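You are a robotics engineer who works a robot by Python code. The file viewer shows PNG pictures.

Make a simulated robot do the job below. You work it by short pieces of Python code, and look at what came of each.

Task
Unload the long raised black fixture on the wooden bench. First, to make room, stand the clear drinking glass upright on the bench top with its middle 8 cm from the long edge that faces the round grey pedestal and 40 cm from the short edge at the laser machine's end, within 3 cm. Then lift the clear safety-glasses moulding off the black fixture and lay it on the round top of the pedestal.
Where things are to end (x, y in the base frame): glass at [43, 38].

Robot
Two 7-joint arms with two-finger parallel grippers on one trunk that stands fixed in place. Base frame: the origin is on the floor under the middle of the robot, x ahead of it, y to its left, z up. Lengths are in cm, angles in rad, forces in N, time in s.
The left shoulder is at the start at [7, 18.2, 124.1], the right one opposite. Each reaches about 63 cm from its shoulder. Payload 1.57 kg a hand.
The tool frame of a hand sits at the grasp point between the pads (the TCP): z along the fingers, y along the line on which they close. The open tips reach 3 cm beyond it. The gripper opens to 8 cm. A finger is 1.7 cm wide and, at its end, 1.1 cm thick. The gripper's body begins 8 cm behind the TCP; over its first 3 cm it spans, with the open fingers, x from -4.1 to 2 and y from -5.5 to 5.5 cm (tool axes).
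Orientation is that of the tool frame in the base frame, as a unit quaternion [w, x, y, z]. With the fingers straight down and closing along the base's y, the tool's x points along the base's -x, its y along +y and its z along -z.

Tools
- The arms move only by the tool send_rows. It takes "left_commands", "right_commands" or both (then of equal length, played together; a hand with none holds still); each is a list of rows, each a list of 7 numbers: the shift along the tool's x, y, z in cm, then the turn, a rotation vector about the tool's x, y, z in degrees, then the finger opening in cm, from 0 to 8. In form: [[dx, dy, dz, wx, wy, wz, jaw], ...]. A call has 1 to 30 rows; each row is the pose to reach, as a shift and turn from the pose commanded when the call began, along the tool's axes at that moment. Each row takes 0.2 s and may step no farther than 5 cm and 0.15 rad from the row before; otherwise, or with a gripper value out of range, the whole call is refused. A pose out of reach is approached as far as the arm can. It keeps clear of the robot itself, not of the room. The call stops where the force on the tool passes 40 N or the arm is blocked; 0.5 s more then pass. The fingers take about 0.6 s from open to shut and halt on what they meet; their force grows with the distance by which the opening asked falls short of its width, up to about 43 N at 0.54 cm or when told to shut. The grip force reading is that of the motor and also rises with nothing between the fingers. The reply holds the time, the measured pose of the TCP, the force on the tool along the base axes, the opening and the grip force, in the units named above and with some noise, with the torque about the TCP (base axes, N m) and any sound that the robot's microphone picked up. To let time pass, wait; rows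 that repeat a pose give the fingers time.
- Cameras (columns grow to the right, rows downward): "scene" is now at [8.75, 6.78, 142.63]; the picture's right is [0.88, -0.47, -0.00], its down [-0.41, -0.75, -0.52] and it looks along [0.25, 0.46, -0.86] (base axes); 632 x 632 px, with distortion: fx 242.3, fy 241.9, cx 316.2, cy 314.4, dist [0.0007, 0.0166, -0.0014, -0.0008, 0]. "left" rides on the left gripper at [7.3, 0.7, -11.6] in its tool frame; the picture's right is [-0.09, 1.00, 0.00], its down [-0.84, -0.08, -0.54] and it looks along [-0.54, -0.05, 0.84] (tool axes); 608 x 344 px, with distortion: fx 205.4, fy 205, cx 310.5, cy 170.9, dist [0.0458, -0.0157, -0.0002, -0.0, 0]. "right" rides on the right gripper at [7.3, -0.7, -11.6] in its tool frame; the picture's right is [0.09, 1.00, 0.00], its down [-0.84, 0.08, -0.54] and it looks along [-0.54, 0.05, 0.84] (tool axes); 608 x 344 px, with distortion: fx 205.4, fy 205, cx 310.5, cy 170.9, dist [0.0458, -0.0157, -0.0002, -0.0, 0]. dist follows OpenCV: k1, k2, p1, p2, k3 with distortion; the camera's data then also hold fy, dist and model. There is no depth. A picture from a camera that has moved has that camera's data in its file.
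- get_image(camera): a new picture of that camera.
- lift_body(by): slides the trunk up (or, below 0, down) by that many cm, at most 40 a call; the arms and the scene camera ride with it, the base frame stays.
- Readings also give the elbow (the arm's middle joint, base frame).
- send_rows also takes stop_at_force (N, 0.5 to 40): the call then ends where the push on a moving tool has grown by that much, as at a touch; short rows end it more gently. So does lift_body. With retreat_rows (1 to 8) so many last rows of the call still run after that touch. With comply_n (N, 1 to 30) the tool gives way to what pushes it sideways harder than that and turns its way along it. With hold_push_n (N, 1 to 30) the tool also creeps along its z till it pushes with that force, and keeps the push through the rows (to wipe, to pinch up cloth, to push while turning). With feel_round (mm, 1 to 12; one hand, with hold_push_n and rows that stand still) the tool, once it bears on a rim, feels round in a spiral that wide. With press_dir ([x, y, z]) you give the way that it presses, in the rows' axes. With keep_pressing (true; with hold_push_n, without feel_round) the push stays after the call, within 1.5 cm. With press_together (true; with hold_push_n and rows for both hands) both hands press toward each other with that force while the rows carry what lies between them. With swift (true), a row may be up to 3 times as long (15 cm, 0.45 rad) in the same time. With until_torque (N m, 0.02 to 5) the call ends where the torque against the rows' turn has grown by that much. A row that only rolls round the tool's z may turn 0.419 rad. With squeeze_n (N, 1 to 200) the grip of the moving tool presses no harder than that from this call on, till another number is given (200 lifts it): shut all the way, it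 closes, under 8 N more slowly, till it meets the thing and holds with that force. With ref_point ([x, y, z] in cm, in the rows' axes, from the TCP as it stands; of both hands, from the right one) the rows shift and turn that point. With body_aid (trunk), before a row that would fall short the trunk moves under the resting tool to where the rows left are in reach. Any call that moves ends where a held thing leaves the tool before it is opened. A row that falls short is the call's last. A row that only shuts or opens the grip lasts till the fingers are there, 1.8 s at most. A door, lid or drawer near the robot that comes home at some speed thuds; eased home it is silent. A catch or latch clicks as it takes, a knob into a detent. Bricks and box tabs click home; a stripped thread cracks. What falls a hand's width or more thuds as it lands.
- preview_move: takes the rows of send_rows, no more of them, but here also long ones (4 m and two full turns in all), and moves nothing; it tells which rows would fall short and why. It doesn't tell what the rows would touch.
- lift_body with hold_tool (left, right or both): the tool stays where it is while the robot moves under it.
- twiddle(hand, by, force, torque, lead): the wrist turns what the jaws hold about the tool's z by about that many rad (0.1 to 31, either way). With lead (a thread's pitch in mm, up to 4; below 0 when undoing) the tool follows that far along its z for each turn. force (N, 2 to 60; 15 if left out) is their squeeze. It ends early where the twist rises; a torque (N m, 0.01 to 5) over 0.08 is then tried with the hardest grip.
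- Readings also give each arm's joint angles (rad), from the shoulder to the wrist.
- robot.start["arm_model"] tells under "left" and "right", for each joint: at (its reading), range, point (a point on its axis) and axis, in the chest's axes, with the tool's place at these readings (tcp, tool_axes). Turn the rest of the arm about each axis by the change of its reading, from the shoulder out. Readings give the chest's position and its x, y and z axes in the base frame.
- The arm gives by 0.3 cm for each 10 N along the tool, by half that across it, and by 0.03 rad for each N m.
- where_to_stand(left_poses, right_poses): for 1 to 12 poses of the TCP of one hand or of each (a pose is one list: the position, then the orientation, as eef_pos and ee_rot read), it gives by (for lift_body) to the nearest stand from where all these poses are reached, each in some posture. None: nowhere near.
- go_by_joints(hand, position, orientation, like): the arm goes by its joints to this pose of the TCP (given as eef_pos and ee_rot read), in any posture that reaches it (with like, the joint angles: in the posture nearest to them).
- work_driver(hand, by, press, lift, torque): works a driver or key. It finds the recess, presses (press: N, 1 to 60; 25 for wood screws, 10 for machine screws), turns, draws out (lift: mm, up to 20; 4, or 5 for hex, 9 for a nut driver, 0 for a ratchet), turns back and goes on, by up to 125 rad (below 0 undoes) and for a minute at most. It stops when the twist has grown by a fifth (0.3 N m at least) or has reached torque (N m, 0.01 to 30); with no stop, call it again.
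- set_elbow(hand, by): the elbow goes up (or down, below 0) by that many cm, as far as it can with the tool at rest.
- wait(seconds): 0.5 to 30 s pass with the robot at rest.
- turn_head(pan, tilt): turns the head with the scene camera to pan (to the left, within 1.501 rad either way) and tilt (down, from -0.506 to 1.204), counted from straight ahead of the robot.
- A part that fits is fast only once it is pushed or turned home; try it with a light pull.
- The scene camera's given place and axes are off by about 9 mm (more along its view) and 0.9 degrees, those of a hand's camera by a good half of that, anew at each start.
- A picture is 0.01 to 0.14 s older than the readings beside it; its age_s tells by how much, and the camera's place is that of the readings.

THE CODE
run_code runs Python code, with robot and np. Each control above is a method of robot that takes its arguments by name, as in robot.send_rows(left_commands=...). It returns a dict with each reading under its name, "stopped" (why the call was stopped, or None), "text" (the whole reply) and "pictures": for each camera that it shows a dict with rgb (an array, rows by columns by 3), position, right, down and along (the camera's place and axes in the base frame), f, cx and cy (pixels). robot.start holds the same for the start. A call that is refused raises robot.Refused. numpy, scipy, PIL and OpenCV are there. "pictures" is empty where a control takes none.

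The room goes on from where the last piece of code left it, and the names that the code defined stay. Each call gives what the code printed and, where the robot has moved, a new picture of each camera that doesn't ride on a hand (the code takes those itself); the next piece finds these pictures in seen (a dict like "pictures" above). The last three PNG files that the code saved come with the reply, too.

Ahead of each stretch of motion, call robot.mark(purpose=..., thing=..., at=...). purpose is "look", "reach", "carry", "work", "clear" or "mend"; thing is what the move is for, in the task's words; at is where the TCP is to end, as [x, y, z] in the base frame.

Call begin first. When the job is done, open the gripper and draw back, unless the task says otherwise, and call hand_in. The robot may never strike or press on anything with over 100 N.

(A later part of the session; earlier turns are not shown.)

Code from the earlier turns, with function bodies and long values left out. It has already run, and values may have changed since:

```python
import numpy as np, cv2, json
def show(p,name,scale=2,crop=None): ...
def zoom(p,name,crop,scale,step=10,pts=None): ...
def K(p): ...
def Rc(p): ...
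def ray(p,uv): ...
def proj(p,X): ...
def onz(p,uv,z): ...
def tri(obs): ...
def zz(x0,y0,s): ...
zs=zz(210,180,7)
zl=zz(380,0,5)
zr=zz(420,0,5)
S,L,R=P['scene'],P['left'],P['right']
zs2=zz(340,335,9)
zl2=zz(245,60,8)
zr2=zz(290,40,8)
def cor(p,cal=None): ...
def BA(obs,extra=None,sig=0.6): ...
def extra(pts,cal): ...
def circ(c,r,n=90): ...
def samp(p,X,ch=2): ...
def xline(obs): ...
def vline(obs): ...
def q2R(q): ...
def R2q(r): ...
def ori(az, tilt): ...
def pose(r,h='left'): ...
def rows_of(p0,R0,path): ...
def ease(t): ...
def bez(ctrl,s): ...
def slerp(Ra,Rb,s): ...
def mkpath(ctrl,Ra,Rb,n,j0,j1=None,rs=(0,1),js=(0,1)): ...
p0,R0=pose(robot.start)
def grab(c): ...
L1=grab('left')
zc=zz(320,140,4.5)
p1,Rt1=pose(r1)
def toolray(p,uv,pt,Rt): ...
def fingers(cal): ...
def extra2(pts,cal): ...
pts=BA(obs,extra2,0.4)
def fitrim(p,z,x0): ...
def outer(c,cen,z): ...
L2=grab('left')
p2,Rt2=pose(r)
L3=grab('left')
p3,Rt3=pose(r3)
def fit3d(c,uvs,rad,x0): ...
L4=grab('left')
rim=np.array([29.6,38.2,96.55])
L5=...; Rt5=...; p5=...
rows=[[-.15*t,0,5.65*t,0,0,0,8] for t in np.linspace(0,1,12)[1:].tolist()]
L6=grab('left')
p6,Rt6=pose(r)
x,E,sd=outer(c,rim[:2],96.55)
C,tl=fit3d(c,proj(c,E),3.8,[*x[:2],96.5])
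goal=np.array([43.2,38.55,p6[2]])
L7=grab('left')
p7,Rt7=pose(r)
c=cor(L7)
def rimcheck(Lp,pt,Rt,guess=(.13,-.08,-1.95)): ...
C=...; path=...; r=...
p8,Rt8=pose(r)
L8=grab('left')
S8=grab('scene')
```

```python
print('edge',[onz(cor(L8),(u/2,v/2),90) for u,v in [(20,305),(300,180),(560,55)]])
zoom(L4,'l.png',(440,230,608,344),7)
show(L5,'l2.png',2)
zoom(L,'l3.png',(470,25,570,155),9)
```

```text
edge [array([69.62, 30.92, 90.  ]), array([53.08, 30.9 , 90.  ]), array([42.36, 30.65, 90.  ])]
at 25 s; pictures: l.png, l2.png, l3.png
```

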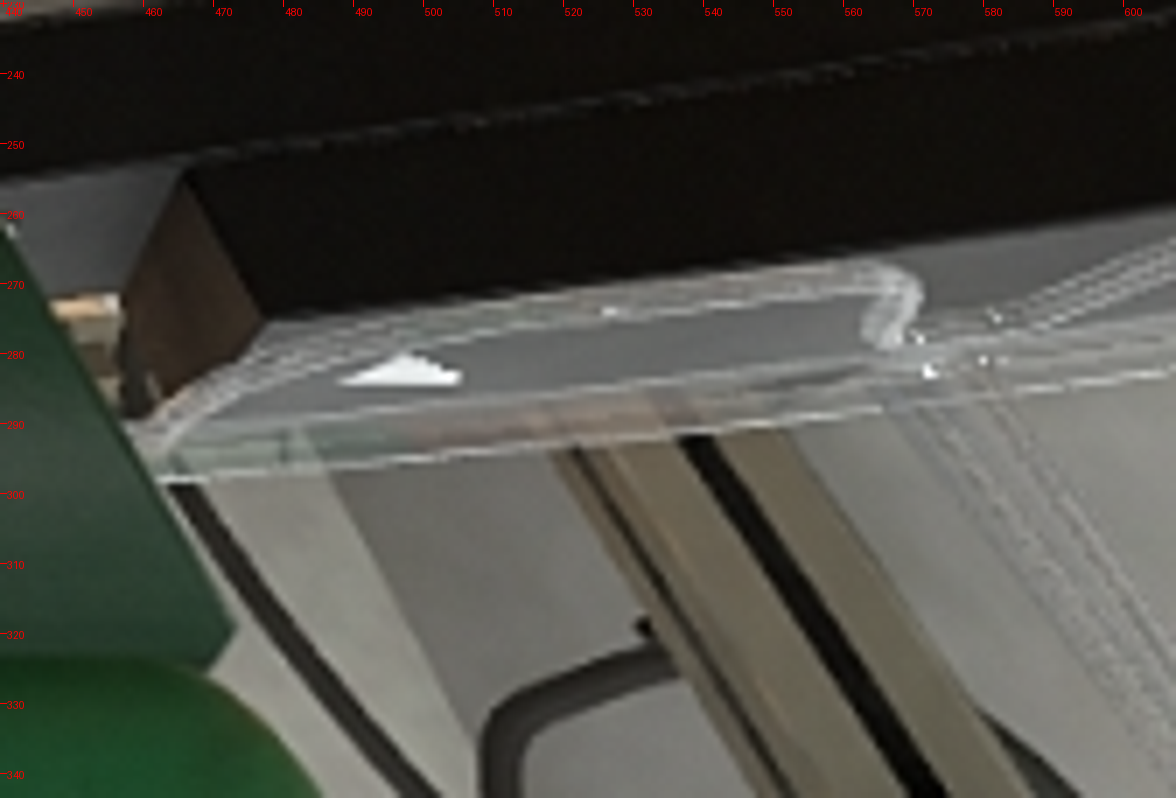

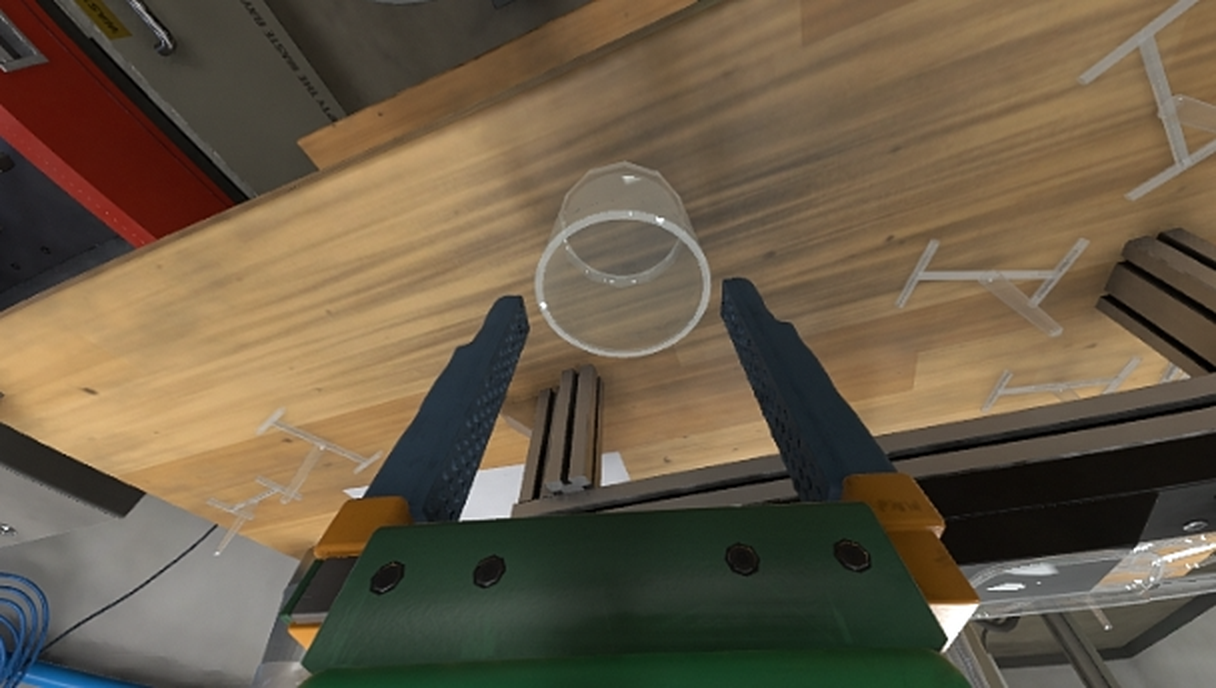

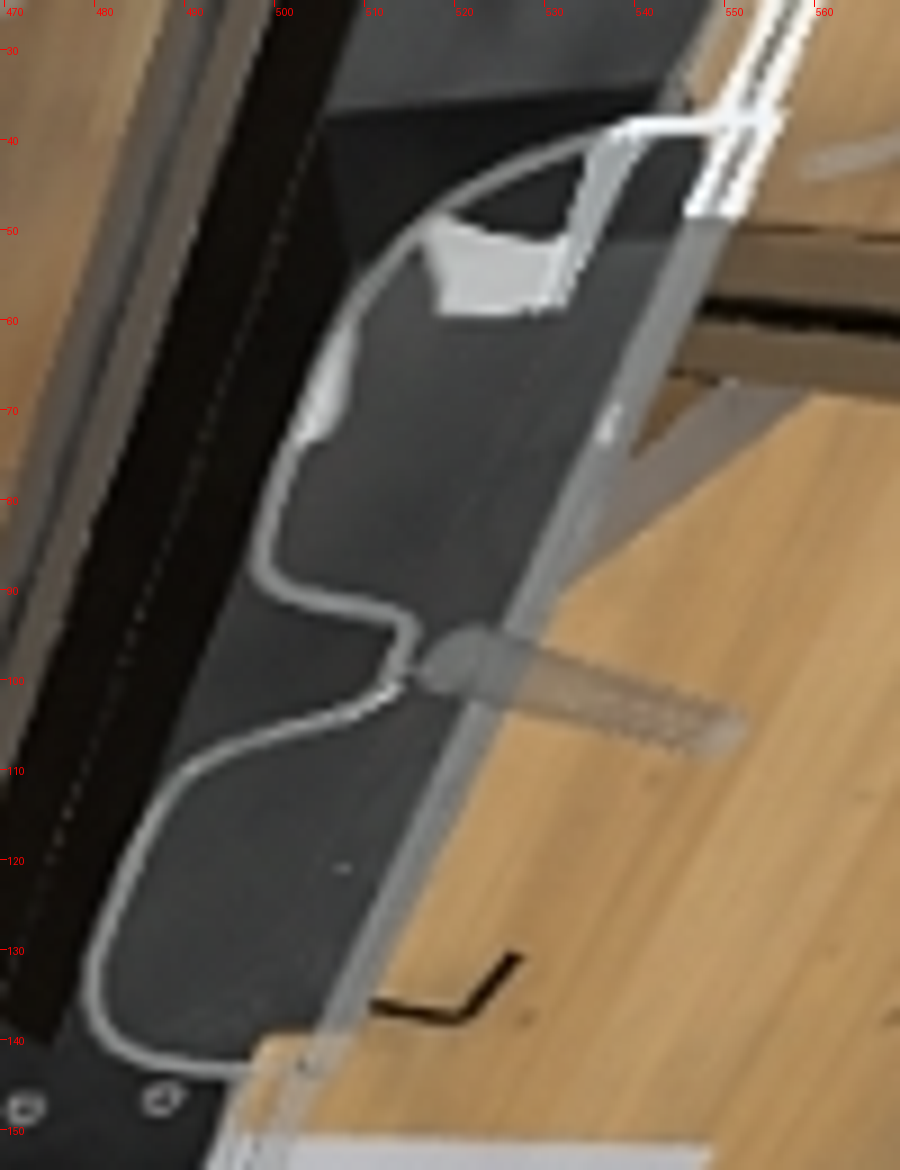

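```python
z4=zz(440,230,7);z9=zz(470,25,9)
Sc,Lc,Rr=cor(S),cor(L),cor(R)
print('base',tri([(cor(L4),z4(925,365)),(Lc,z9(455,660)),(Sc,zs(340,322))]))
print('top',tri([(cor(L5),(1107/2-.25,626/2-.25)),(Lc,z9(725,738)),(Sc,zs(311,203))]))
print('block corner',tri([(cor(L4),z4(265,320)),(Lc,z9(95,1050))]),tri([(cor(L4),z4(186,170)),(Lc,z9(5,1040))]))
print('ear -x', onz(cor(L1),zc(960,412),105.3), 'stops', [onz(cor(L1),zc(*u),107) for u in [(1160,397),(1040,457),(1105,510),(992,555)]])
print('stop +x',tri([(Lc,zl(410,1003)),(Rr,zr(725,928))]),tri([(Lc,zl(510,1012)),(Rr,zr(830,950))]))
print('red corner +y',tri([(Sc,(441,277)),(Rr,(748/2,432/2))]),'red corner -y',tri([(Sc,(596,411)),(Rr,(494/2,412/2)),(Lc,(486/2,460/2))]))
print('door',tri([(Rr,(625/2,356/2)),(Lc,(602/2,387/2)),(Sc,(463,354))]))
print('frame corner',tri([(Rr,(158/2,180/2)),(Lc,(135/2,343/2))]))
pz=np.mean([pts[k] for k in('p1','p2','p3','p4')],0);print('ped',pz)
print('ring',tri([(Sc,zs2(347,145)),(Lc,zl2(613,672)),(Rr,zr2(620,648))]),tri([(Sc,zs2(566,789)),(Lc,zl2(137,564)),(Rr,zr2(149,432))]))
print('mould',np.array([onz(Lc,zl(*q),105.6) for q in [(800,192),(640,310),(594,435),(678,480),(550,555),(500,670),(590,720),(880,190),(760,460),(640,700),(945,0),(580,800),(540,900),(422,963)]]))
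zoom(S8,'s.png',(150,50,420,330),4)
```

```text
base (array([ 20.55,  52.34, 105.61]), [0.02, 0.05, 0.06])
top (array([ 19.01,  50.01, 110.02]), [3.72, 2.01, 1.71])
block corner (array([ 27.45,  49.32, 105.08]), [0.11, 0.11]) (array([ 27.7 ,  48.59, 103.73]), [0.19, 0.19])
ear -x [  2.57  50.15 105.3 ] stops [array([  2.75,  45.8 , 107.  ]), array([  3.44,  47.65, 107.  ]), array([  1.22,  51.  , 107.  ]), array([  2.13,  53.06, 107.  ])]
stop +x (array([ 39.71,  49.31, 106.21]), [0.03, 0.03]) (array([ 39.76,  52.5 , 107.02]), [0.01, 0.01])
red corner +y (array([90.97, 39.23, 62.57]), [1.33, 1.33]) red corner -y (array([100.32, -25.85,  54.13]), [0.69, 0.57, 0.73])
door (array([89.24,  9.32, 38.61]), [0.34, 0.21, 0.33])
frame corner (array([ 35.73, -47.46,  88.59]), [0.09, 0.09])
ped [39.64 12.71 67.55]
ring (array([43.16, 23.21, 67.59]), [0.03, 0.02, 0.02]) (array([36.12,  2.18, 67.37]), [0.03, 0.03, 0.03])
mould [[ 12.97  51.39 105.6 ]
 [ 15.41  48.43 105.6 ]
 [ 18.62  48.5  105.6 ]
 [ 20.16  51.42 105.6 ]
 [ 22.1   48.57 105.6 ]
 [ 25.86  48.41 105.6 ]
 [ 27.99  51.97 105.6 ]
 [ 13.09  53.45 105.6 ]
 [ 19.8   53.52 105.6 ]
 [ 27.39  53.3  105.6 ]
 [  9.11  53.08 105.6 ]
 [ 31.17  52.85 105.6 ]
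 [ 35.51  53.06 105.6 ]
 [ 38.24  49.7  105.6 ]]
at 25 s; pictures: s.png
```

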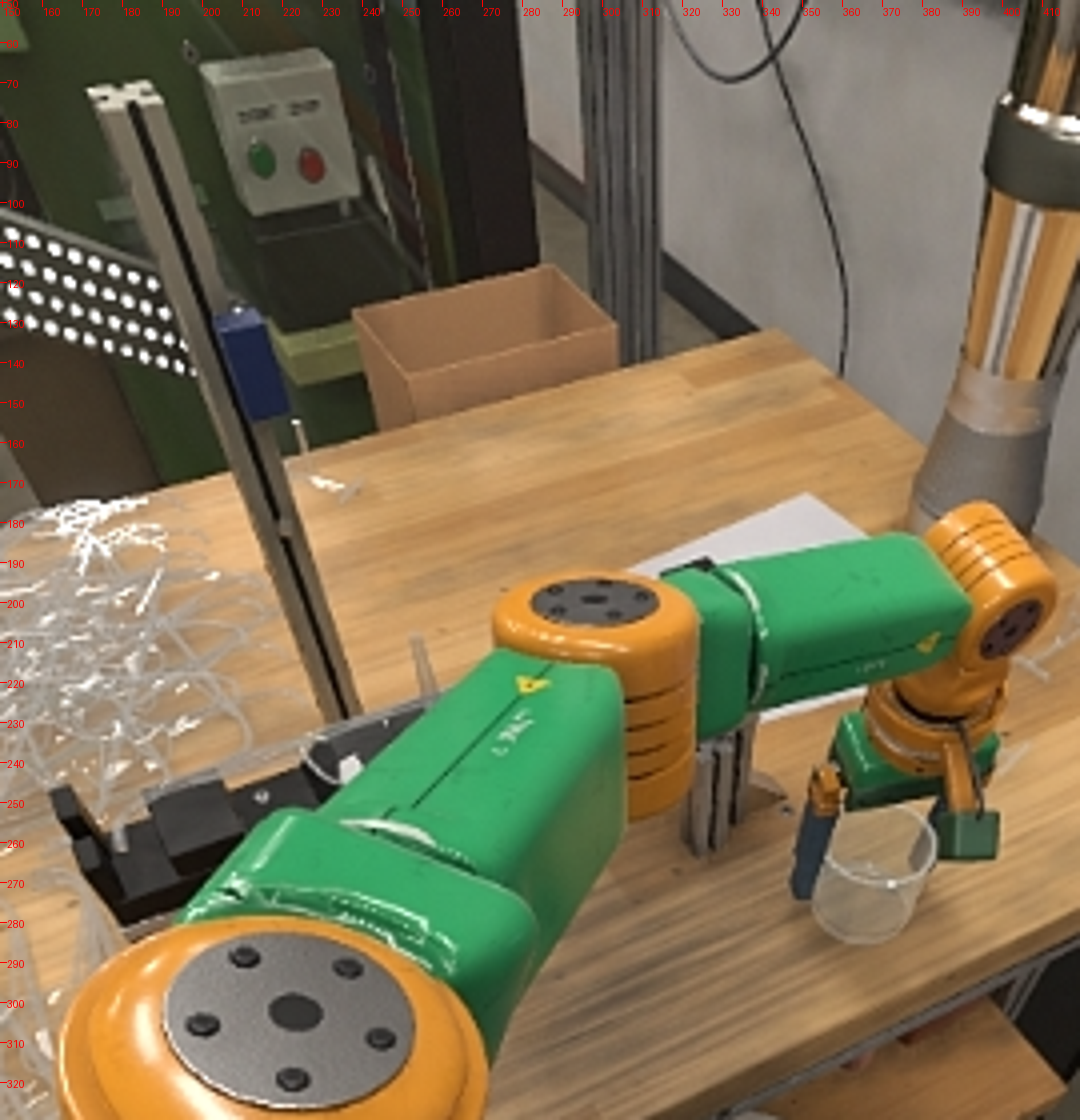

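```python
print('post',vline([(Sc,zs(130,180)),(cor(L4),z4(700,440))]),onz(cor(L8),(1130/2,470/2),90))
zt=Rt8.apply([0,0,1]); up=p8-7*zt
pathA=[(p8,Rt8,8)]+mkpath([p8,up],Rt8,Rt8,8,8)
Rm=ori(90,0); Gm=np.array([20.55,52.3,109.2]); prem=Gm+[0,0,5.3]
pathB=mkpath([up,up+[-1,-1,12],prem+[3,-6,5],prem+[0,0,3],prem],Rt8,Rm,15,8,3,js=(.3,.8))
pv=robot.preview_move(left_commands=rows_of(p8,Rt8,pathA+pathB+[(Gm,Rm,3)]))['text'];print(pv)
print(max(np.linalg.norm(b[0]-a[0]) for a,b in zip(pathB,pathB[1:])),np.array([q[0] for q in pathB]))
if 'every row' in pv:
    robot.mark(purpose='clear',thing='clear drinking glass',at=up.tolist())
    r=robot.send_rows(left_commands=rows_of(p8,Rt8,pathA)); print(r['stopped'],r['left_eef_pos'],r['left_force'],r['left_finger_gap'])
    L9=grab('left'); c=cor(L9); x,E,sd=outer(c,(43.1,38.1),96.55); C,tl=fit3d(c,proj(c,E),3.8,[*x[:2],96.5]); print(C,tl)
    if not r['stopped'] and np.linalg.norm(C-[43.1,38.1,96.55])<.6:
        robot.mark(purpose='reach',thing='clear safety-glasses moulding',at=Gm.tolist())
        r=robot.send_rows(left_commands=rows_of(up,Rt8,pathB)); print(r['text'])
    r10=r;p10,Rt10=pose(r);L10=grab('left');S10=grab('scene');show(L10,'l.png',2)
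```

```text
post [17.31 65.11] [15.52 66.4  90.  ]
left hand would fall short: row 17, 18, 19, 20, 21, 22, 23, 24, 25 (row 17: joint 1, 6 at its end (1 is at the shoulder); short by 1.1 cm and 0.0 rad; another posture of the arm reaches the last pose; with body_aid the robot looks for a place from which the rows are in reach)
4.50642526693777 [[ 42.8   37.46 102.19]
 [ 42.44  37.45 103.83]
 [ 41.47  37.72 106.17]
 [ 39.63  38.49 108.85]
 [ 36.92  39.86 111.49]
 [ 33.59  41.76 113.77]
 [ 30.07  44.01 115.48]
 [ 26.84  46.32 116.52]
 [ 24.24  48.41 116.91]
 [ 22.42  50.09 116.77]
 [ 21.33  51.25 116.28]
 [ 20.79  51.92 115.65]
 [ 20.6   52.22 115.07]
 [ 20.55  52.29 114.65]
 [ 20.55  52.3  114.5 ]]
at 25 s; pictures: scene
```

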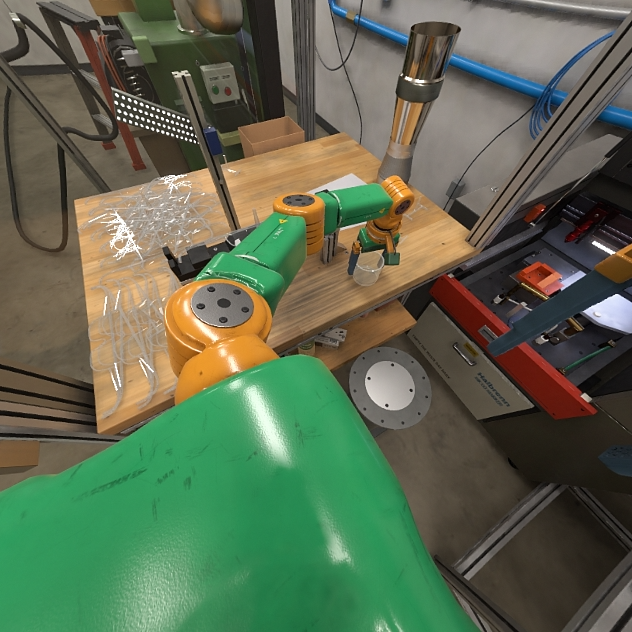

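```python
def planB(tilt,az=90,back=5.0):
    Rm=ori(az,tilt); z=Rm.apply([0,0,1])
    Gm=np.array([20.55,52.3,107.7])-1.5*z; prem=Gm-back*z
    return Rm,Gm,prem,mkpath([up,up+[-2,-1,7],prem+[4,-11,1],prem+[0,-3,1.5],prem],Rt8,Rm,15,8,3,js=(.3,.8))
for tilt in (0,9,15,20,25,30):
    Rm,Gm,prem,pathB=planB(tilt)
    print(tilt,Gm,prem,robot.preview_move(left_commands=rows_of(p8,Rt8,pathA+pathB+[(Gm,Rm,3),(Gm+[0,0,5],Rm,3)]))['text'])
```

```text
0 [ 20.55  52.3  109.2 ] [ 20.55  52.3  114.2 ] left hand would fall short: row 17, 18, 19, 20, 21, 22, 23, 24, 25, 26 (row 17: joint 6 at its end (1 is at the shoulder); short by 1.6 cm and 0.017 rad; another posture of the arm reaches the last pose; with body_aid the robot looks for a place from which the rows are in reach)
9 [ 20.55  52.07 109.18] [ 20.55  51.28 114.12] left hand would fall short: row 17, 18 (row 17: joint 6 at its end (1 is at the shoulder); short by 1.7 cm and 0.017 rad; another posture of the arm reaches the last pose; with body_aid the robot looks for a place from which the rows are in reach)
15 [ 20.55  51.91 109.15] [ 20.55  50.62 113.98] left hand would fall short: row 17, 18, 19 (row 17: joint 6 at its end (1 is at the shoulder); short by 1.7 cm and 0.017 rad; another posture of the arm reaches the last pose; with body_aid the robot looks for a place from which the rows are in reach)
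20 [ 20.55  51.79 109.11] [ 20.55  50.08 113.81] left hand would fall short: row 17, 18, 19, 20, 21, 22, 23, 24, 25, 26 (row 17: joint 6 at its end (1 is at the shoulder); short by 1.8 cm and 0.017 rad; another posture of the arm reaches the last pose; with body_aid the robot looks for a place from which the rows are in reach)
25 [ 20.55  51.67 109.06] [ 20.55  49.55 113.59] left hand would fall short: row 17, 18, 19, 20, 21, 22, 23, 24, 25, 26 (row 17: joint 6 at its end (1 is at the shoulder); short by 1.9 cm and 0.017 rad; another posture of the arm reaches the last pose; with body_aid the robot looks for a place from which the rows are in reach)
30 [ 20.55  51.55 109.  ] [ 20.55  49.05 113.33] left hand would fall short: row 17, 18, 19, 20, 21, 22, 23, 24, 25, 26 (row 17: joint 6 at its end (1 is at the shoulder); short by 2.0 cm and 0.017 rad; another posture of the arm reaches the last pose; with body_aid the robot looks for a place from which the rows are in reach)
at 25 s; pictures: scene
```

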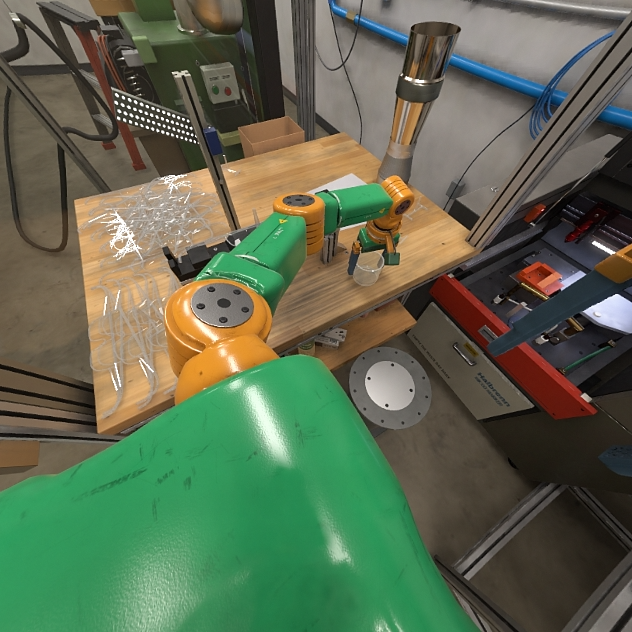

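```python
def planB(tilt,c1,c2,az=90,back=4.8):
    Rm=ori(az,tilt); z=Rm.apply([0,0,1])
    Gm=np.array([20.55,52.3,107.7])-1.5*z; prem=Gm-back*z
    return Rm,Gm,prem,mkpath([up,c1,c2,prem+[0,-6,1.5],prem],Rt8,Rm,15,8,3,js=(.3,.8))
for c1,c2 in [([34,37,106],[20,38,108]),([30,37,104],[17,36,104])]:
  for tilt in (0,10,18):
    Rm,Gm,prem,pathB=planB(tilt,c1,c2)
    tail=[(Gm,Rm,3),(Gm+[0,0,4.5],Rm,3),(np.array([22,42,113.5]),Rm,3),(np.array([27,32,111]),Rm,3),(np.array([34,22,108]),Rm,3),(np.array([38,15,103]),Rm,3),(np.array([39.6,13.3,88]),Rm,3)]
    print(c1,c2,tilt,robot.preview_move(left_commands=rows_of(p8,Rt8,pathA[-1:]+pathB+tail))['text'])
```

```text
[34, 37, 106] [20, 38, 108] 0 every row is in reach
[34, 37, 106] [20, 38, 108] 10 left hand would fall short: row 22, 23 (row 22: joint 1, 2 at its end (1 is at the shoulder); short by 2.7 cm and 0.0 rad; another posture of the arm reaches the last pose; with body_aid the robot looks for a place from which the rows are in reach)
[34, 37, 106] [20, 38, 108] 18 left hand would fall short: row 22, 23 (row 22: joint 1, 2 at its end (1 is at the shoulder); short by 5.1 cm and 0.0 rad; another posture of the arm reaches the last pose; with body_aid the robot looks for a place from which the rows are in reach)
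[30, 37, 104] [17, 36, 104] 0 every row is in reach
[30, 37, 104] [17, 36, 104] 10 left hand would fall short: row 22, 23 (row 22: joint 1, 2 at its end (1 is at the shoulder); short by 2.7 cm and 0.0 rad; another posture of the arm reaches the last pose; with body_aid the robot looks for a place from which the rows are in reach)
[30, 37, 104] [17, 36, 104] 18 left hand would fall short: row 22, 23 (row 22: joint 1, 2 at its end (1 is at the shoulder); short by 5.1 cm and 0.0 rad; another posture of the arm reaches the last pose; with body_aid the robot looks for a place from which the rows are in reach)
at 25 s; pictures: scene
```

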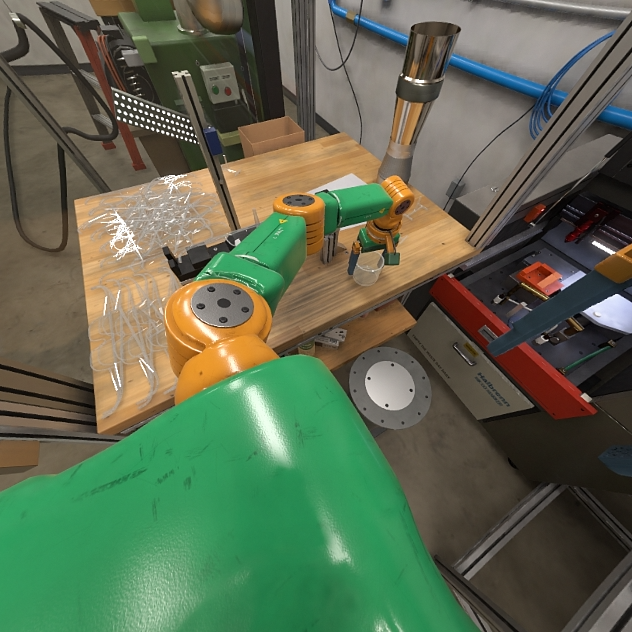

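```python
Rm,Gm,prem,pathB=planB(0,[34,37,106],[20,38,108],back=5.2)
pv=robot.preview_move(left_commands=rows_of(p8,Rt8,pathA+pathB+[(Gm,Rm,3)]))['text'];print(pv)
B=np.array([q[0] for q in pathB]);print(np.linalg.norm(np.diff(B,axis=0),axis=1).max(),B)
if 'every row' in pv and (B[B[:,1]>44,2]>111).all():
    robot.mark(purpose='clear',thing='clear drinking glass',at=up.tolist())
    r=robot.send_rows(left_commands=rows_of(p8,Rt8,pathA)); print(r['stopped'],r['left_eef_pos'],r['left_force'],r['left_finger_gap'])
    L9=grab('left'); c=cor(L9); x,E,sd=outer(c,(43.1,38.1),96.55); C,tl=fit3d(c,proj(c,E),3.8,[*x[:2],96.5]); print(C,tl)
    if not r['stopped'] and np.linalg.norm(C-[43.1,38.1,96.55])<.6:
        robot.mark(purpose='reach',thing='clear safety-glasses moulding',at=Gm.tolist())
        r=robot.send_rows(left_commands=rows_of(up,Rt8,pathB)); print(r['text'])
    r10=r;p10,Rt10=pose(r);L10=grab('left');S10=grab('scene');show(L10,'l.png',2)
```

```text
every row is in reach
3.722435254892189 [[ 42.41  37.48 101.81]
 [ 41.08  37.43 102.41]
 [ 38.93  37.41 103.3 ]
 [ 36.09  37.54 104.39]
 [ 32.82  37.92 105.66]
 [ 29.47  38.69 107.09]
 [ 26.42  39.91 108.66]
 [ 23.96  41.57 110.29]
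 [ 22.24  43.58 111.83]
 [ 21.22  45.75 113.12]
 [ 20.74  47.86 114.03]
 [ 20.58  49.7  114.48]
 [ 20.55  51.11 114.57]
 [ 20.55  51.99 114.47]
 [ 20.55  52.3  114.4 ]]
None [42.87, 37.5, 101.75] [0.1, -0.5, -0.5] 8.02
[43.11 38.15 96.4 ] [0.44 0.08]
clock: 31.1
left_eef_pos: [20.26, 52.37, 114.37]
left_ee_rot: [0.002, 0.708, -0.706, 0.002]
left_force: [0.0, -0.4, -1.0]
left_moment: [0.04, 0.03, 0.0]
left_finger_gap: 3.01
left_gripper_force: 0.1
left_joint angles: [0.698, 1.817, -0.422, 1.098, -1.527, 1.915, -2.164]
left_elbow: [5.76, 39.44, 128.76]
right_eef_pos: [27.94, 1.85, 125.53]
right_ee_rot: [0.0, 0.0, 1.0, 0.0]
right_force: [-0.1, 0.4, 0.0]
right_moment: [0.0, 0.01, 0.01]
right_finger_gap: 7.99
right_gripper_force: 0.0
right_joint angles: [2.244, 0.023, -1.346, 1.281, -0.948, 1.936, -1.684]
right_elbow: [23.73, -16.67, 137.76]
left joints allow a turn about the tool's z of: [0.698, -5.236]
trunk travel left (down, up): [-87.8, 6.2]
chest position: [0.15, 0.33, 123.97]
chest axes: [[1.0, 0.0, -0.0016], [0.0, 1.0, -0.0026], [0.0016, 0.0026, 1.0]]
head pan, tilt: [1.077, 1.025]
at 31 s; pictures: scene, l.png
```

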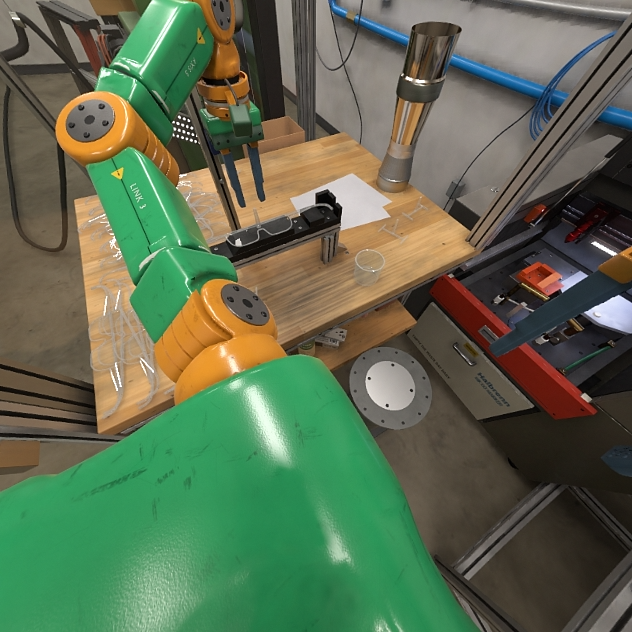

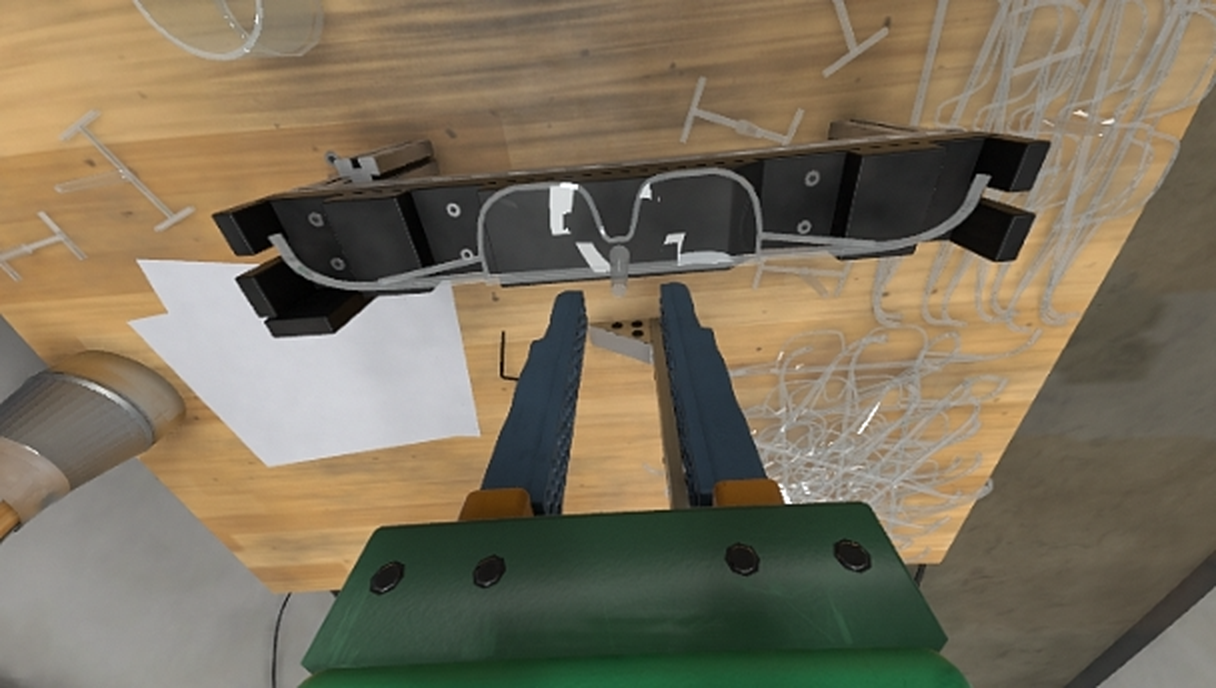

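```python
zoom(L10,'l.png',(230,70,395,175),7)
zoom(L10,'l2.png',(95,55,535,180),3)
zoom(S10,'s.png',(205,165,350,275),8)
```

```text
at 31 s; pictures: l.png, l2.png, s.png
```

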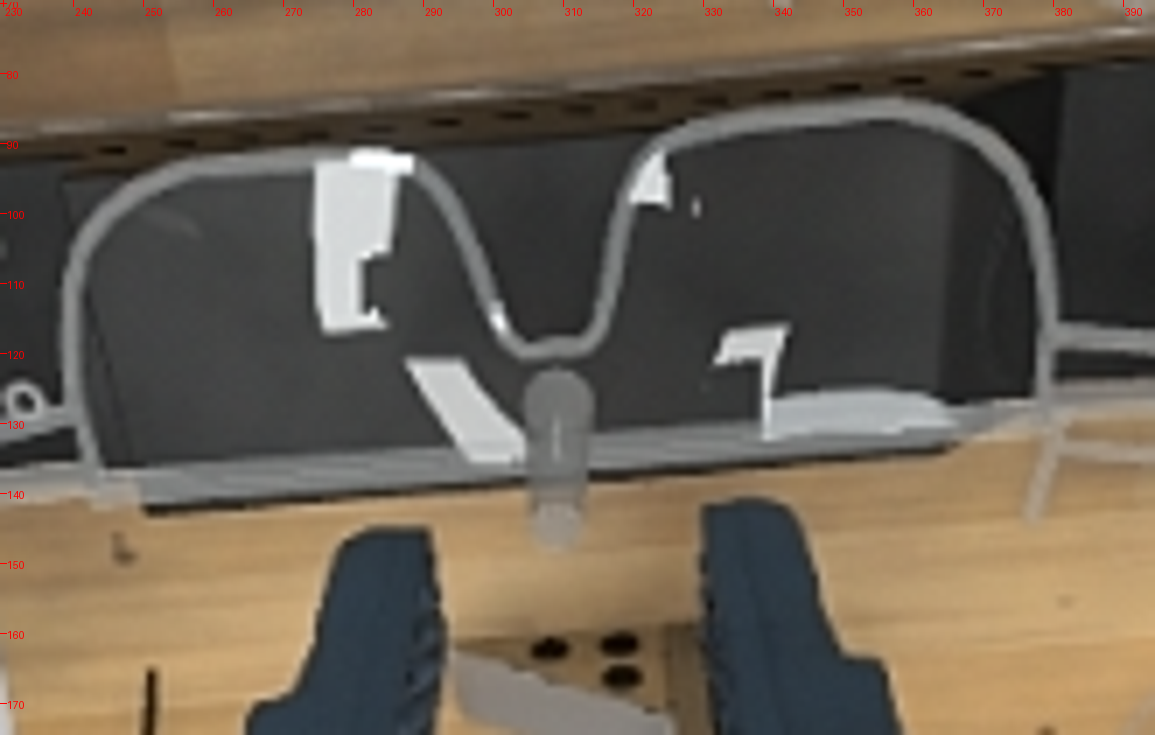

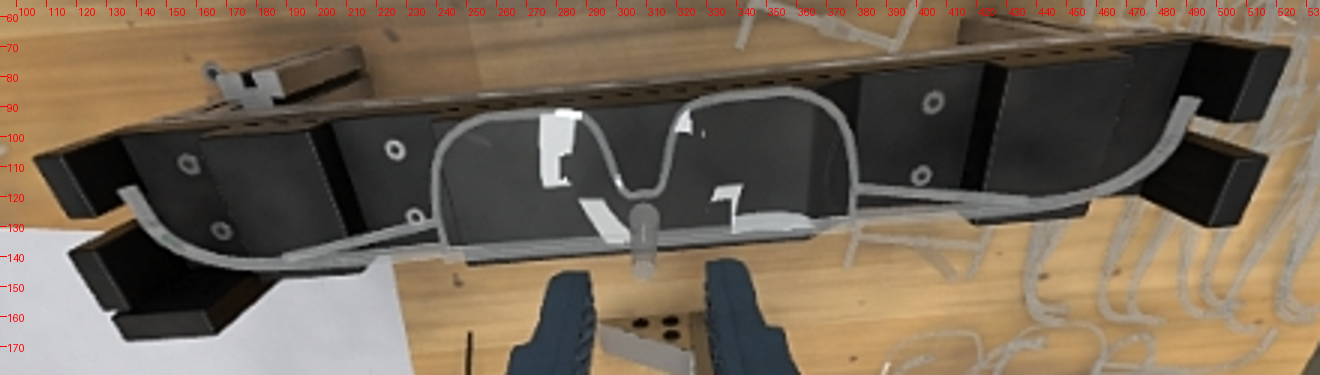

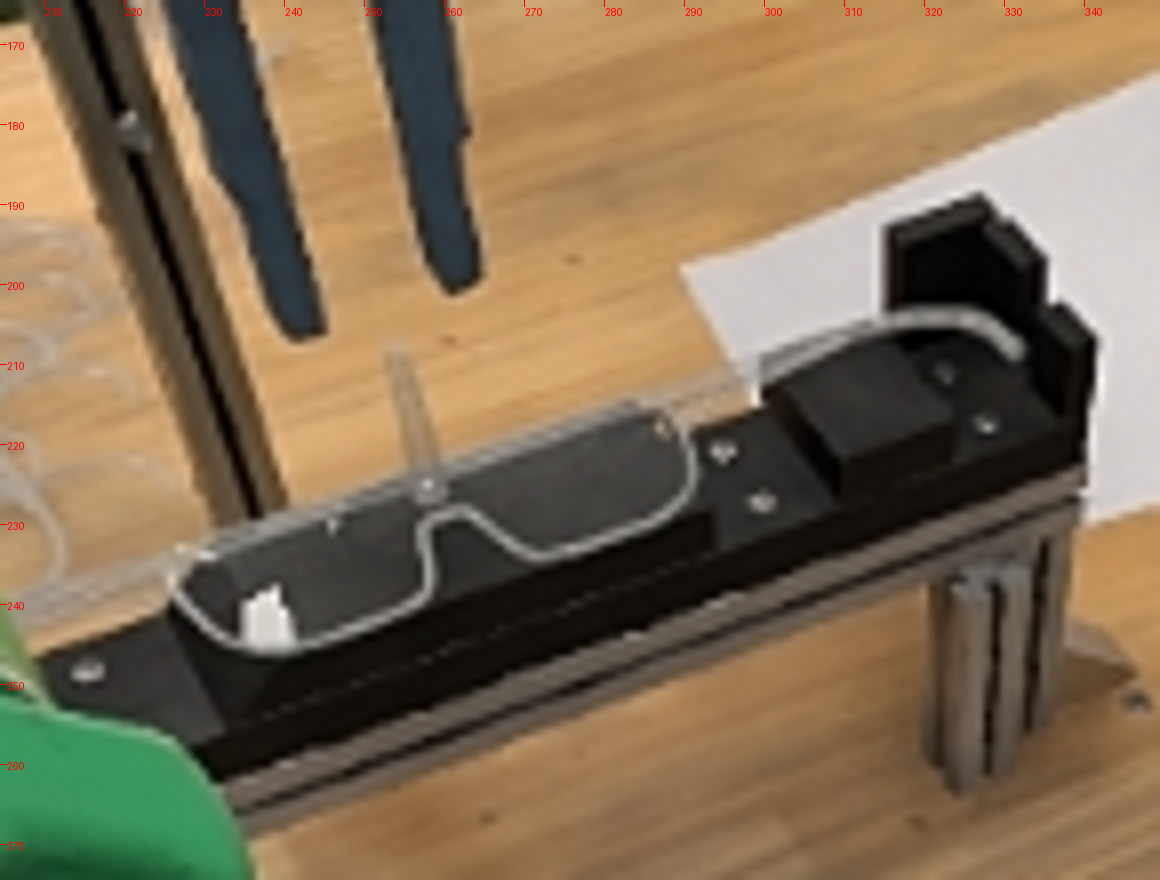

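```python
zd=zz(230,70,7);ze=zz(95,55,3);zf=zz(205,165,8)
c=cor(L10)
b=tri([(c,zd(558,402)),(cor(L4),z4(925,365)),(Lc,z9(455,660)),(cor(S10),zf(429,490))]);t=tri([(c,zd(556,526)),(Lc,z9(722,738)),(cor(S10),zf(396,350))])
print(b,t); print('tool',Rt10.inv().apply(b[0]-p10),Rt10.inv().apply(t[0]-p10))
camT=np.mean([Rt.inv().apply(Lp['position']-pt) for Lp,pt,Rt in [(L,p0,R0),(L1,p1,Rt1),(L2,p2,Rt2),(L3,p3,Rt3),(L5,p5,Rt5),(L6,p6,Rt6),(L8,p8,Rt8)]],0);print(camT,Rt10.inv().apply(L10['position']-p10))
Lq=grab('left');print('tcp now',Lq['position']-Rt10.apply(camT))
print('ear+',tri([(c,ze(127,188)),(cor(S10),zf(1020,356)),(Lc,zl(422,963))]),'ear-',tri([(c,ze(1190,98)),(cor(L1),zc(965,412))]))
print('stops',tri([(c,ze(212,333)),(cor(S10),zf(884,226)),(Lc,zl(615,947))]),tri([(c,ze(1289,46)),(cor(L1),zc(1160,397))]),tri([(c,ze(1236,122)),(cor(L1),zc(1040,457))]))
print('nose',tri([(c,zd(552,347)),(cor(S10),zf(449,513)),(Lc,z9(403,660)),(cor(L4),z4(945,345))]))
Rm=ori(90,0);Gm=np.array([b[0][0],b[0][1],109.2])
lift=Gm+[0,0,4.5]; over=np.array([39.6,13.3,101])
pth=[(Gm,Rm,3),(lift,Rm,3)]+mkpath([lift,lift+[0,-10,0],[30,26,106],[38,14,107],over],Rm,Rm,22,3)+[(np.array([39.6,13.3,z]),Rm,3) for z in (90,86,82)]
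print(robot.preview_move(left_commands=rows_of(p10,Rt10,pth))['text'])
print(robot.where_to_stand(left_poses=[[39.6,13.3,71]+R2q(Rm),[39.6,13.3,86]+R2q(Rm)])['text'])
zoom(Lq,'l.png',(230,70,395,175),7)
```

```text
(array([ 20.52,  52.35, 105.58]), [0.09, 0.02, 0.08, 0.01]) (array([ 20.52,  52.33, 110.08]), [0.08, 0.09, 0.06])
tool [-0.03 -0.26  8.79] [ 0.02 -0.26  4.29]
[  7.23   0.72 -11.74] [  7.22   0.65 -11.67]
tcp now [ 20.33  52.38 114.3 ]
ear+ (array([ 38.58,  50.1 , 105.06]), [0.17, 0.07, 0.1]) ear- (array([  2.55,  50.12, 105.3 ]), [0.04, 0.04])
stops (array([ 36.6 ,  54.96, 107.12]), [0.12, 0.03, 0.09]) (array([  0.81,  48.7 , 106.02]), [0.02, 0.02]) (array([  1.57,  50.81, 106.07]), [0.04, 0.04])
nose (array([ 20.59,  51.53, 105.47]), [0.14, 0.17, 0.06, 0.12])
every row is in reach
by: -20.0
at 31 s; pictures: scene, l.png
```

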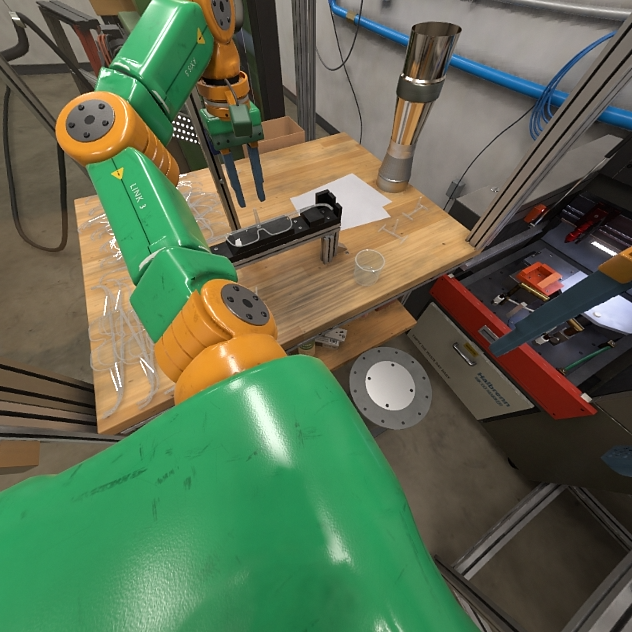

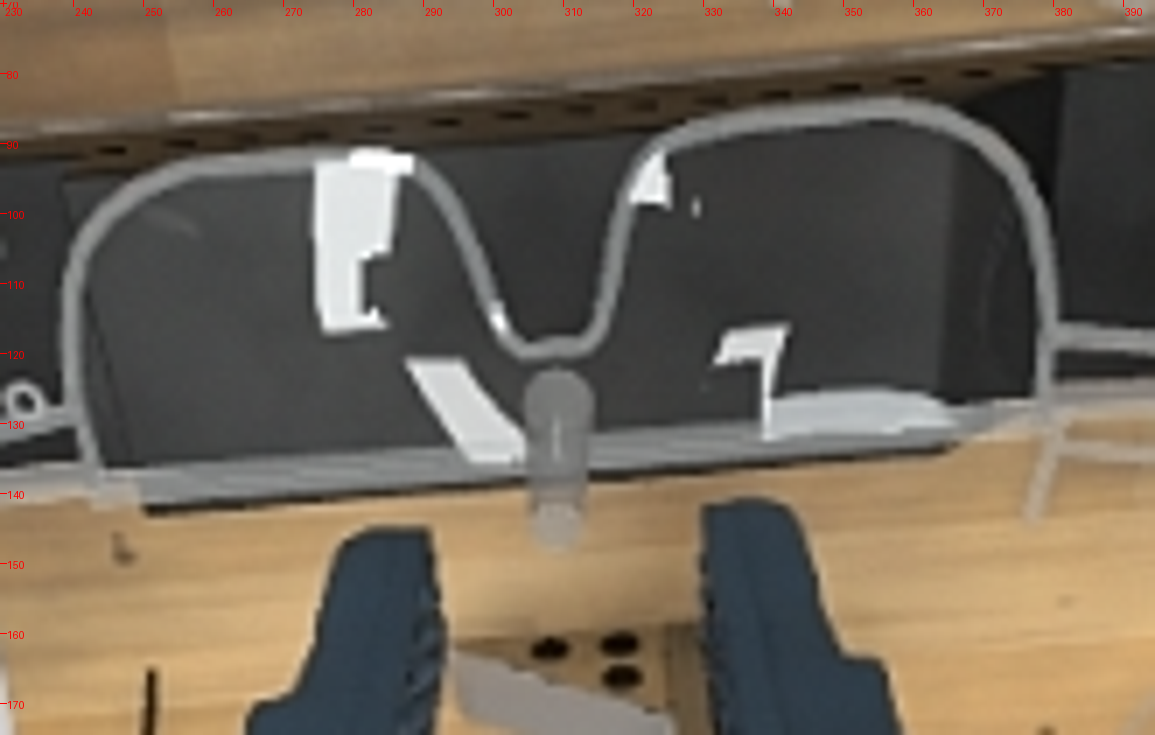

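```python
rows=[[-.1*min(1,2*t),-.2*min(1,2*t),5.05*t,0,0,0,3] for t in np.linspace(0,1,11)[1:].tolist()]
r=robot.send_rows(left_commands=rows,stop_at_force=3); print(r['stopped'],r['left_eef_pos'],r['left_force'])
if not r['stopped']:
    r=robot.send_rows(left_commands=[[0,0,0,0,0,0,0]],squeeze_n=30)
print(r['text'])
r11=r;p11,Rt11=pose(r);L11=grab('left');show(L11,'l.png',2);S11=grab('scene');zoom(S11,'s.png',(205,165,350,275),8)
```

```text
None [20.71, 52.32, 109.51] [-0.2, -0.6, 0.2]
clock: 34.7
left_eef_pos: [20.72, 52.32, 109.53]
left_ee_rot: [0.0, 0.708, -0.706, -0.001]
left_force: [-0.1, -0.7, 0.2]
left_mean force: [0.1, -0.06, 0.74]
left_moment: [0.01, -0.06, 0.02]
left_finger_gap: 0.86
left_gripper_force: 29.3
left_joint angles: [0.778, 1.869, -0.791, 1.22, -1.381, 1.649, -2.122]
left_elbow: [4.71, 39.73, 128.58]
right_eef_pos: [27.92, 1.84, 125.53]
right_ee_rot: [0.0, 0.0, 1.0, 0.0]
right_force: [-0.1, -0.1, 0.3]
right_mean force: [0.14, -0.15, -0.2]
right_moment: [0.01, -0.02, -0.02]
right_finger_gap: 7.99
right_gripper_force: 0.1
right_joint angles: [2.244, 0.023, -1.346, 1.281, -0.948, 1.936, -1.684]
right_elbow: [23.73, -16.67, 137.76]
left joints allow a turn about the tool's z of: [0.873, -5.236]
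trunk travel left (down, up): [-87.8, 6.2]
chest position: [0.11, 0.3, 123.98]
chest axes: [[1.0, 0.0, -0.0013], [0.0, 1.0, -0.0024], [0.0013, 0.0024, 1.0]]
head pan, tilt: [1.077, 1.025]
at 35 s; pictures: scene, l.png, s.png
```

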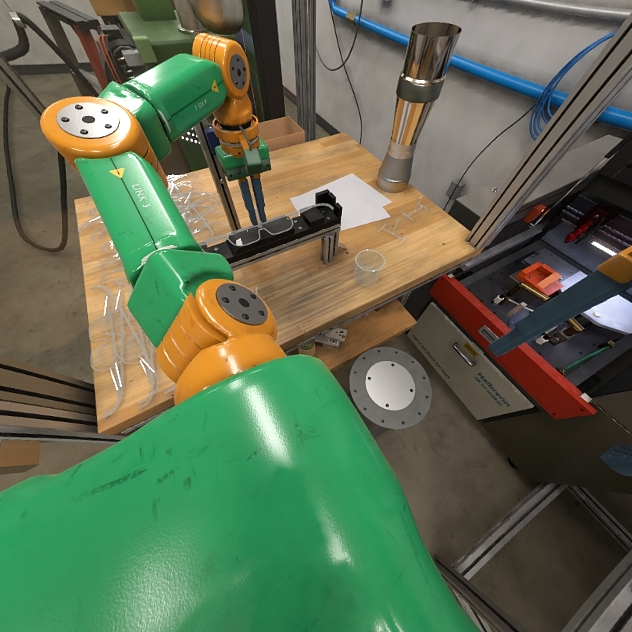

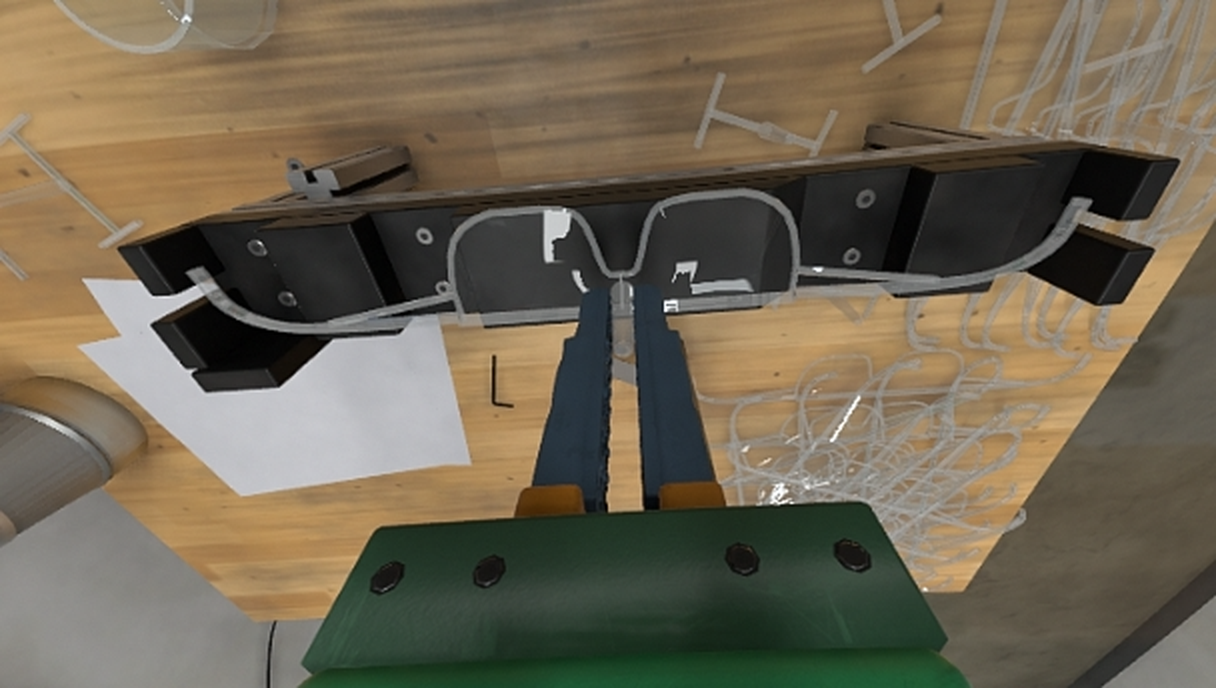

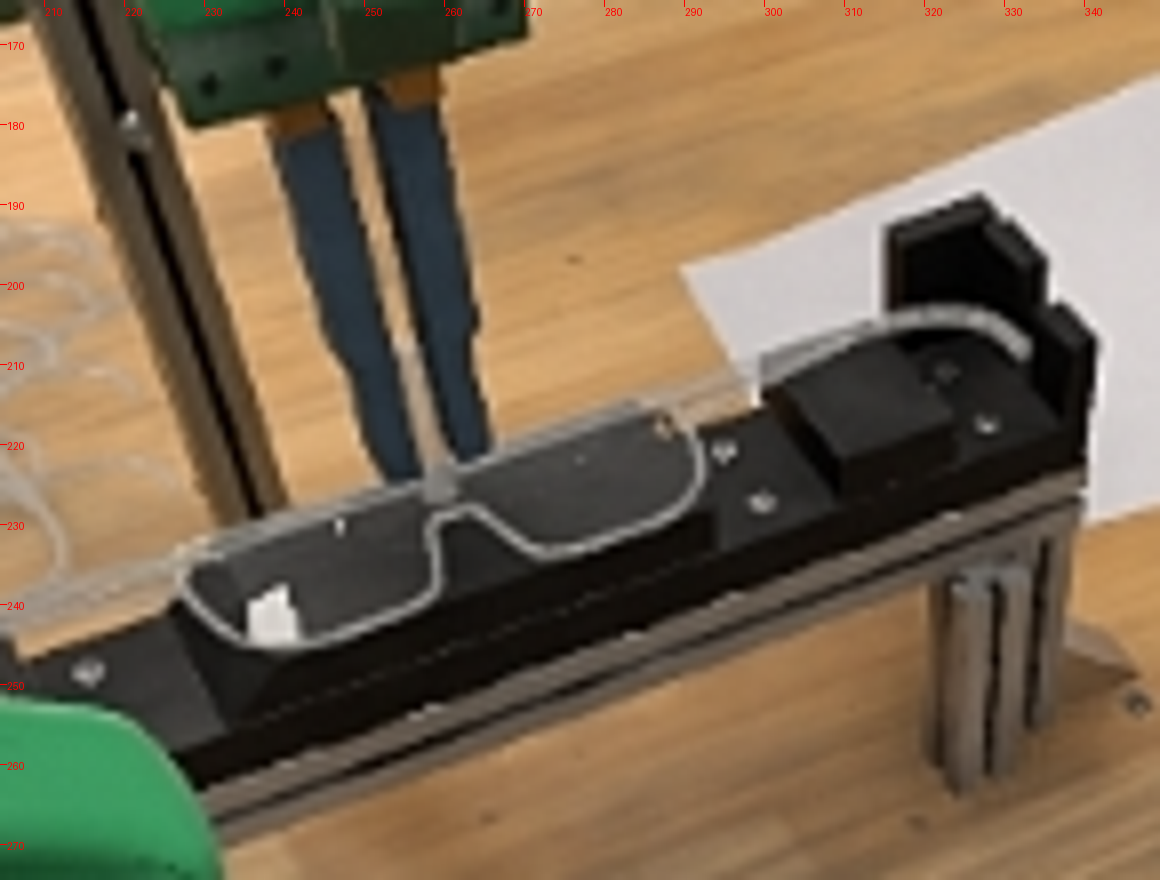

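```python
place=np.array([39.6,13.5,72.0])
robot.mark(purpose='carry',thing='clear safety-glasses moulding',at=place.tolist())
path=[(p11+np.array([-.1,0,4.0])*t,Rt11,0) for t in np.linspace(0,1,9)[1:]]
r=robot.send_rows(left_commands=rows_of(p11,Rt11,path),stop_at_force=5); print(r['text'])
r12=r;p12,Rt12=pose(r);L12=grab('left');show(L12,'l.png',2);S12=grab('scene');zoom(S12,'s.png',(160,150,350,285),6)
over=np.array([39.6,13.5,97.])
pathC=mkpath([p12,p12+[0,-10,0],[30,26,107],[39,13,109],over],Rt12,Rm,26,0)
print(np.array([q[0] for q in pathC]))
print(robot.preview_move(left_commands=rows_of(p12,Rt12,pathC+[(over-[0,0,8],Rm,0)]))['text'])
```

```text
clock: 36.8
left_eef_pos: [20.45, 52.56, 113.73]
left_ee_rot: [0.0, 0.708, -0.706, -0.001]
left_force: [-0.1, -0.3, -0.6]
left_moment: [-0.04, -0.04, 0.0]
left_finger_gap: 0.86
left_gripper_force: 28.8
left_joint angles: [0.576, 1.894, -0.487, 1.115, -1.379, 1.784, -2.168]
left_elbow: [5.42, 39.26, 130.1]
right_eef_pos: [27.94, 1.84, 125.54]
right_ee_rot: [0.0, 0.0, 1.0, 0.0]
right_force: [-0.9, 0.5, 0.1]
right_moment: [-0.01, 0.0, -0.04]
right_finger_gap: 7.99
right_gripper_force: 0.1
right_joint angles: [2.246, 0.021, -1.346, 1.276, -0.948, 1.937, -1.688]
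right_elbow: [23.68, -16.43, 137.91]
left joints allow a turn about the tool's z of: [0.698, -6.109]
trunk travel left (down, up): [-87.8, 6.2]
chest position: [0.2, 0.31, 124.1]
chest axes: [[1.0, 0.0, -0.0015], [0.0, 1.0, -0.0025], [0.0015, 0.0025, 1.0]]
head pan, tilt: [1.077, 1.025]
[[ 20.45  52.39 113.73]
 [ 20.47  51.88 113.72]
 [ 20.53  51.03 113.68]
 [ 20.67  49.86 113.58]
 [ 20.95  48.36 113.4 ]
 [ 21.4   46.53 113.13]
 [ 22.05  44.4  112.76]
 [ 22.91  41.99 112.28]
 [ 23.99  39.34 111.73]
 [ 25.26  36.53 111.1 ]
 [ 26.7   33.6  110.43]
 [ 28.25  30.66 109.72]
 [ 29.87  27.77 108.98]
 [ 31.48  25.02 108.2 ]
 [ 33.03  22.49 107.39]
 [ 34.47  20.23 106.51]
 [ 35.76  18.3  105.55]
 [ 36.86  16.72 104.5 ]
 [ 37.75  15.5  103.37]
 [ 38.43  14.61 102.17]
 [ 38.92  14.03 100.94]
 [ 39.25  13.69  99.74]
 [ 39.44  13.53  98.66]
 [ 39.55  13.49  97.78]
 [ 39.59  13.49  97.21]
 [ 39.6   13.5   97.  ]]
every row is in reach
at 37 s; pictures: scene, l.png, s.png
```

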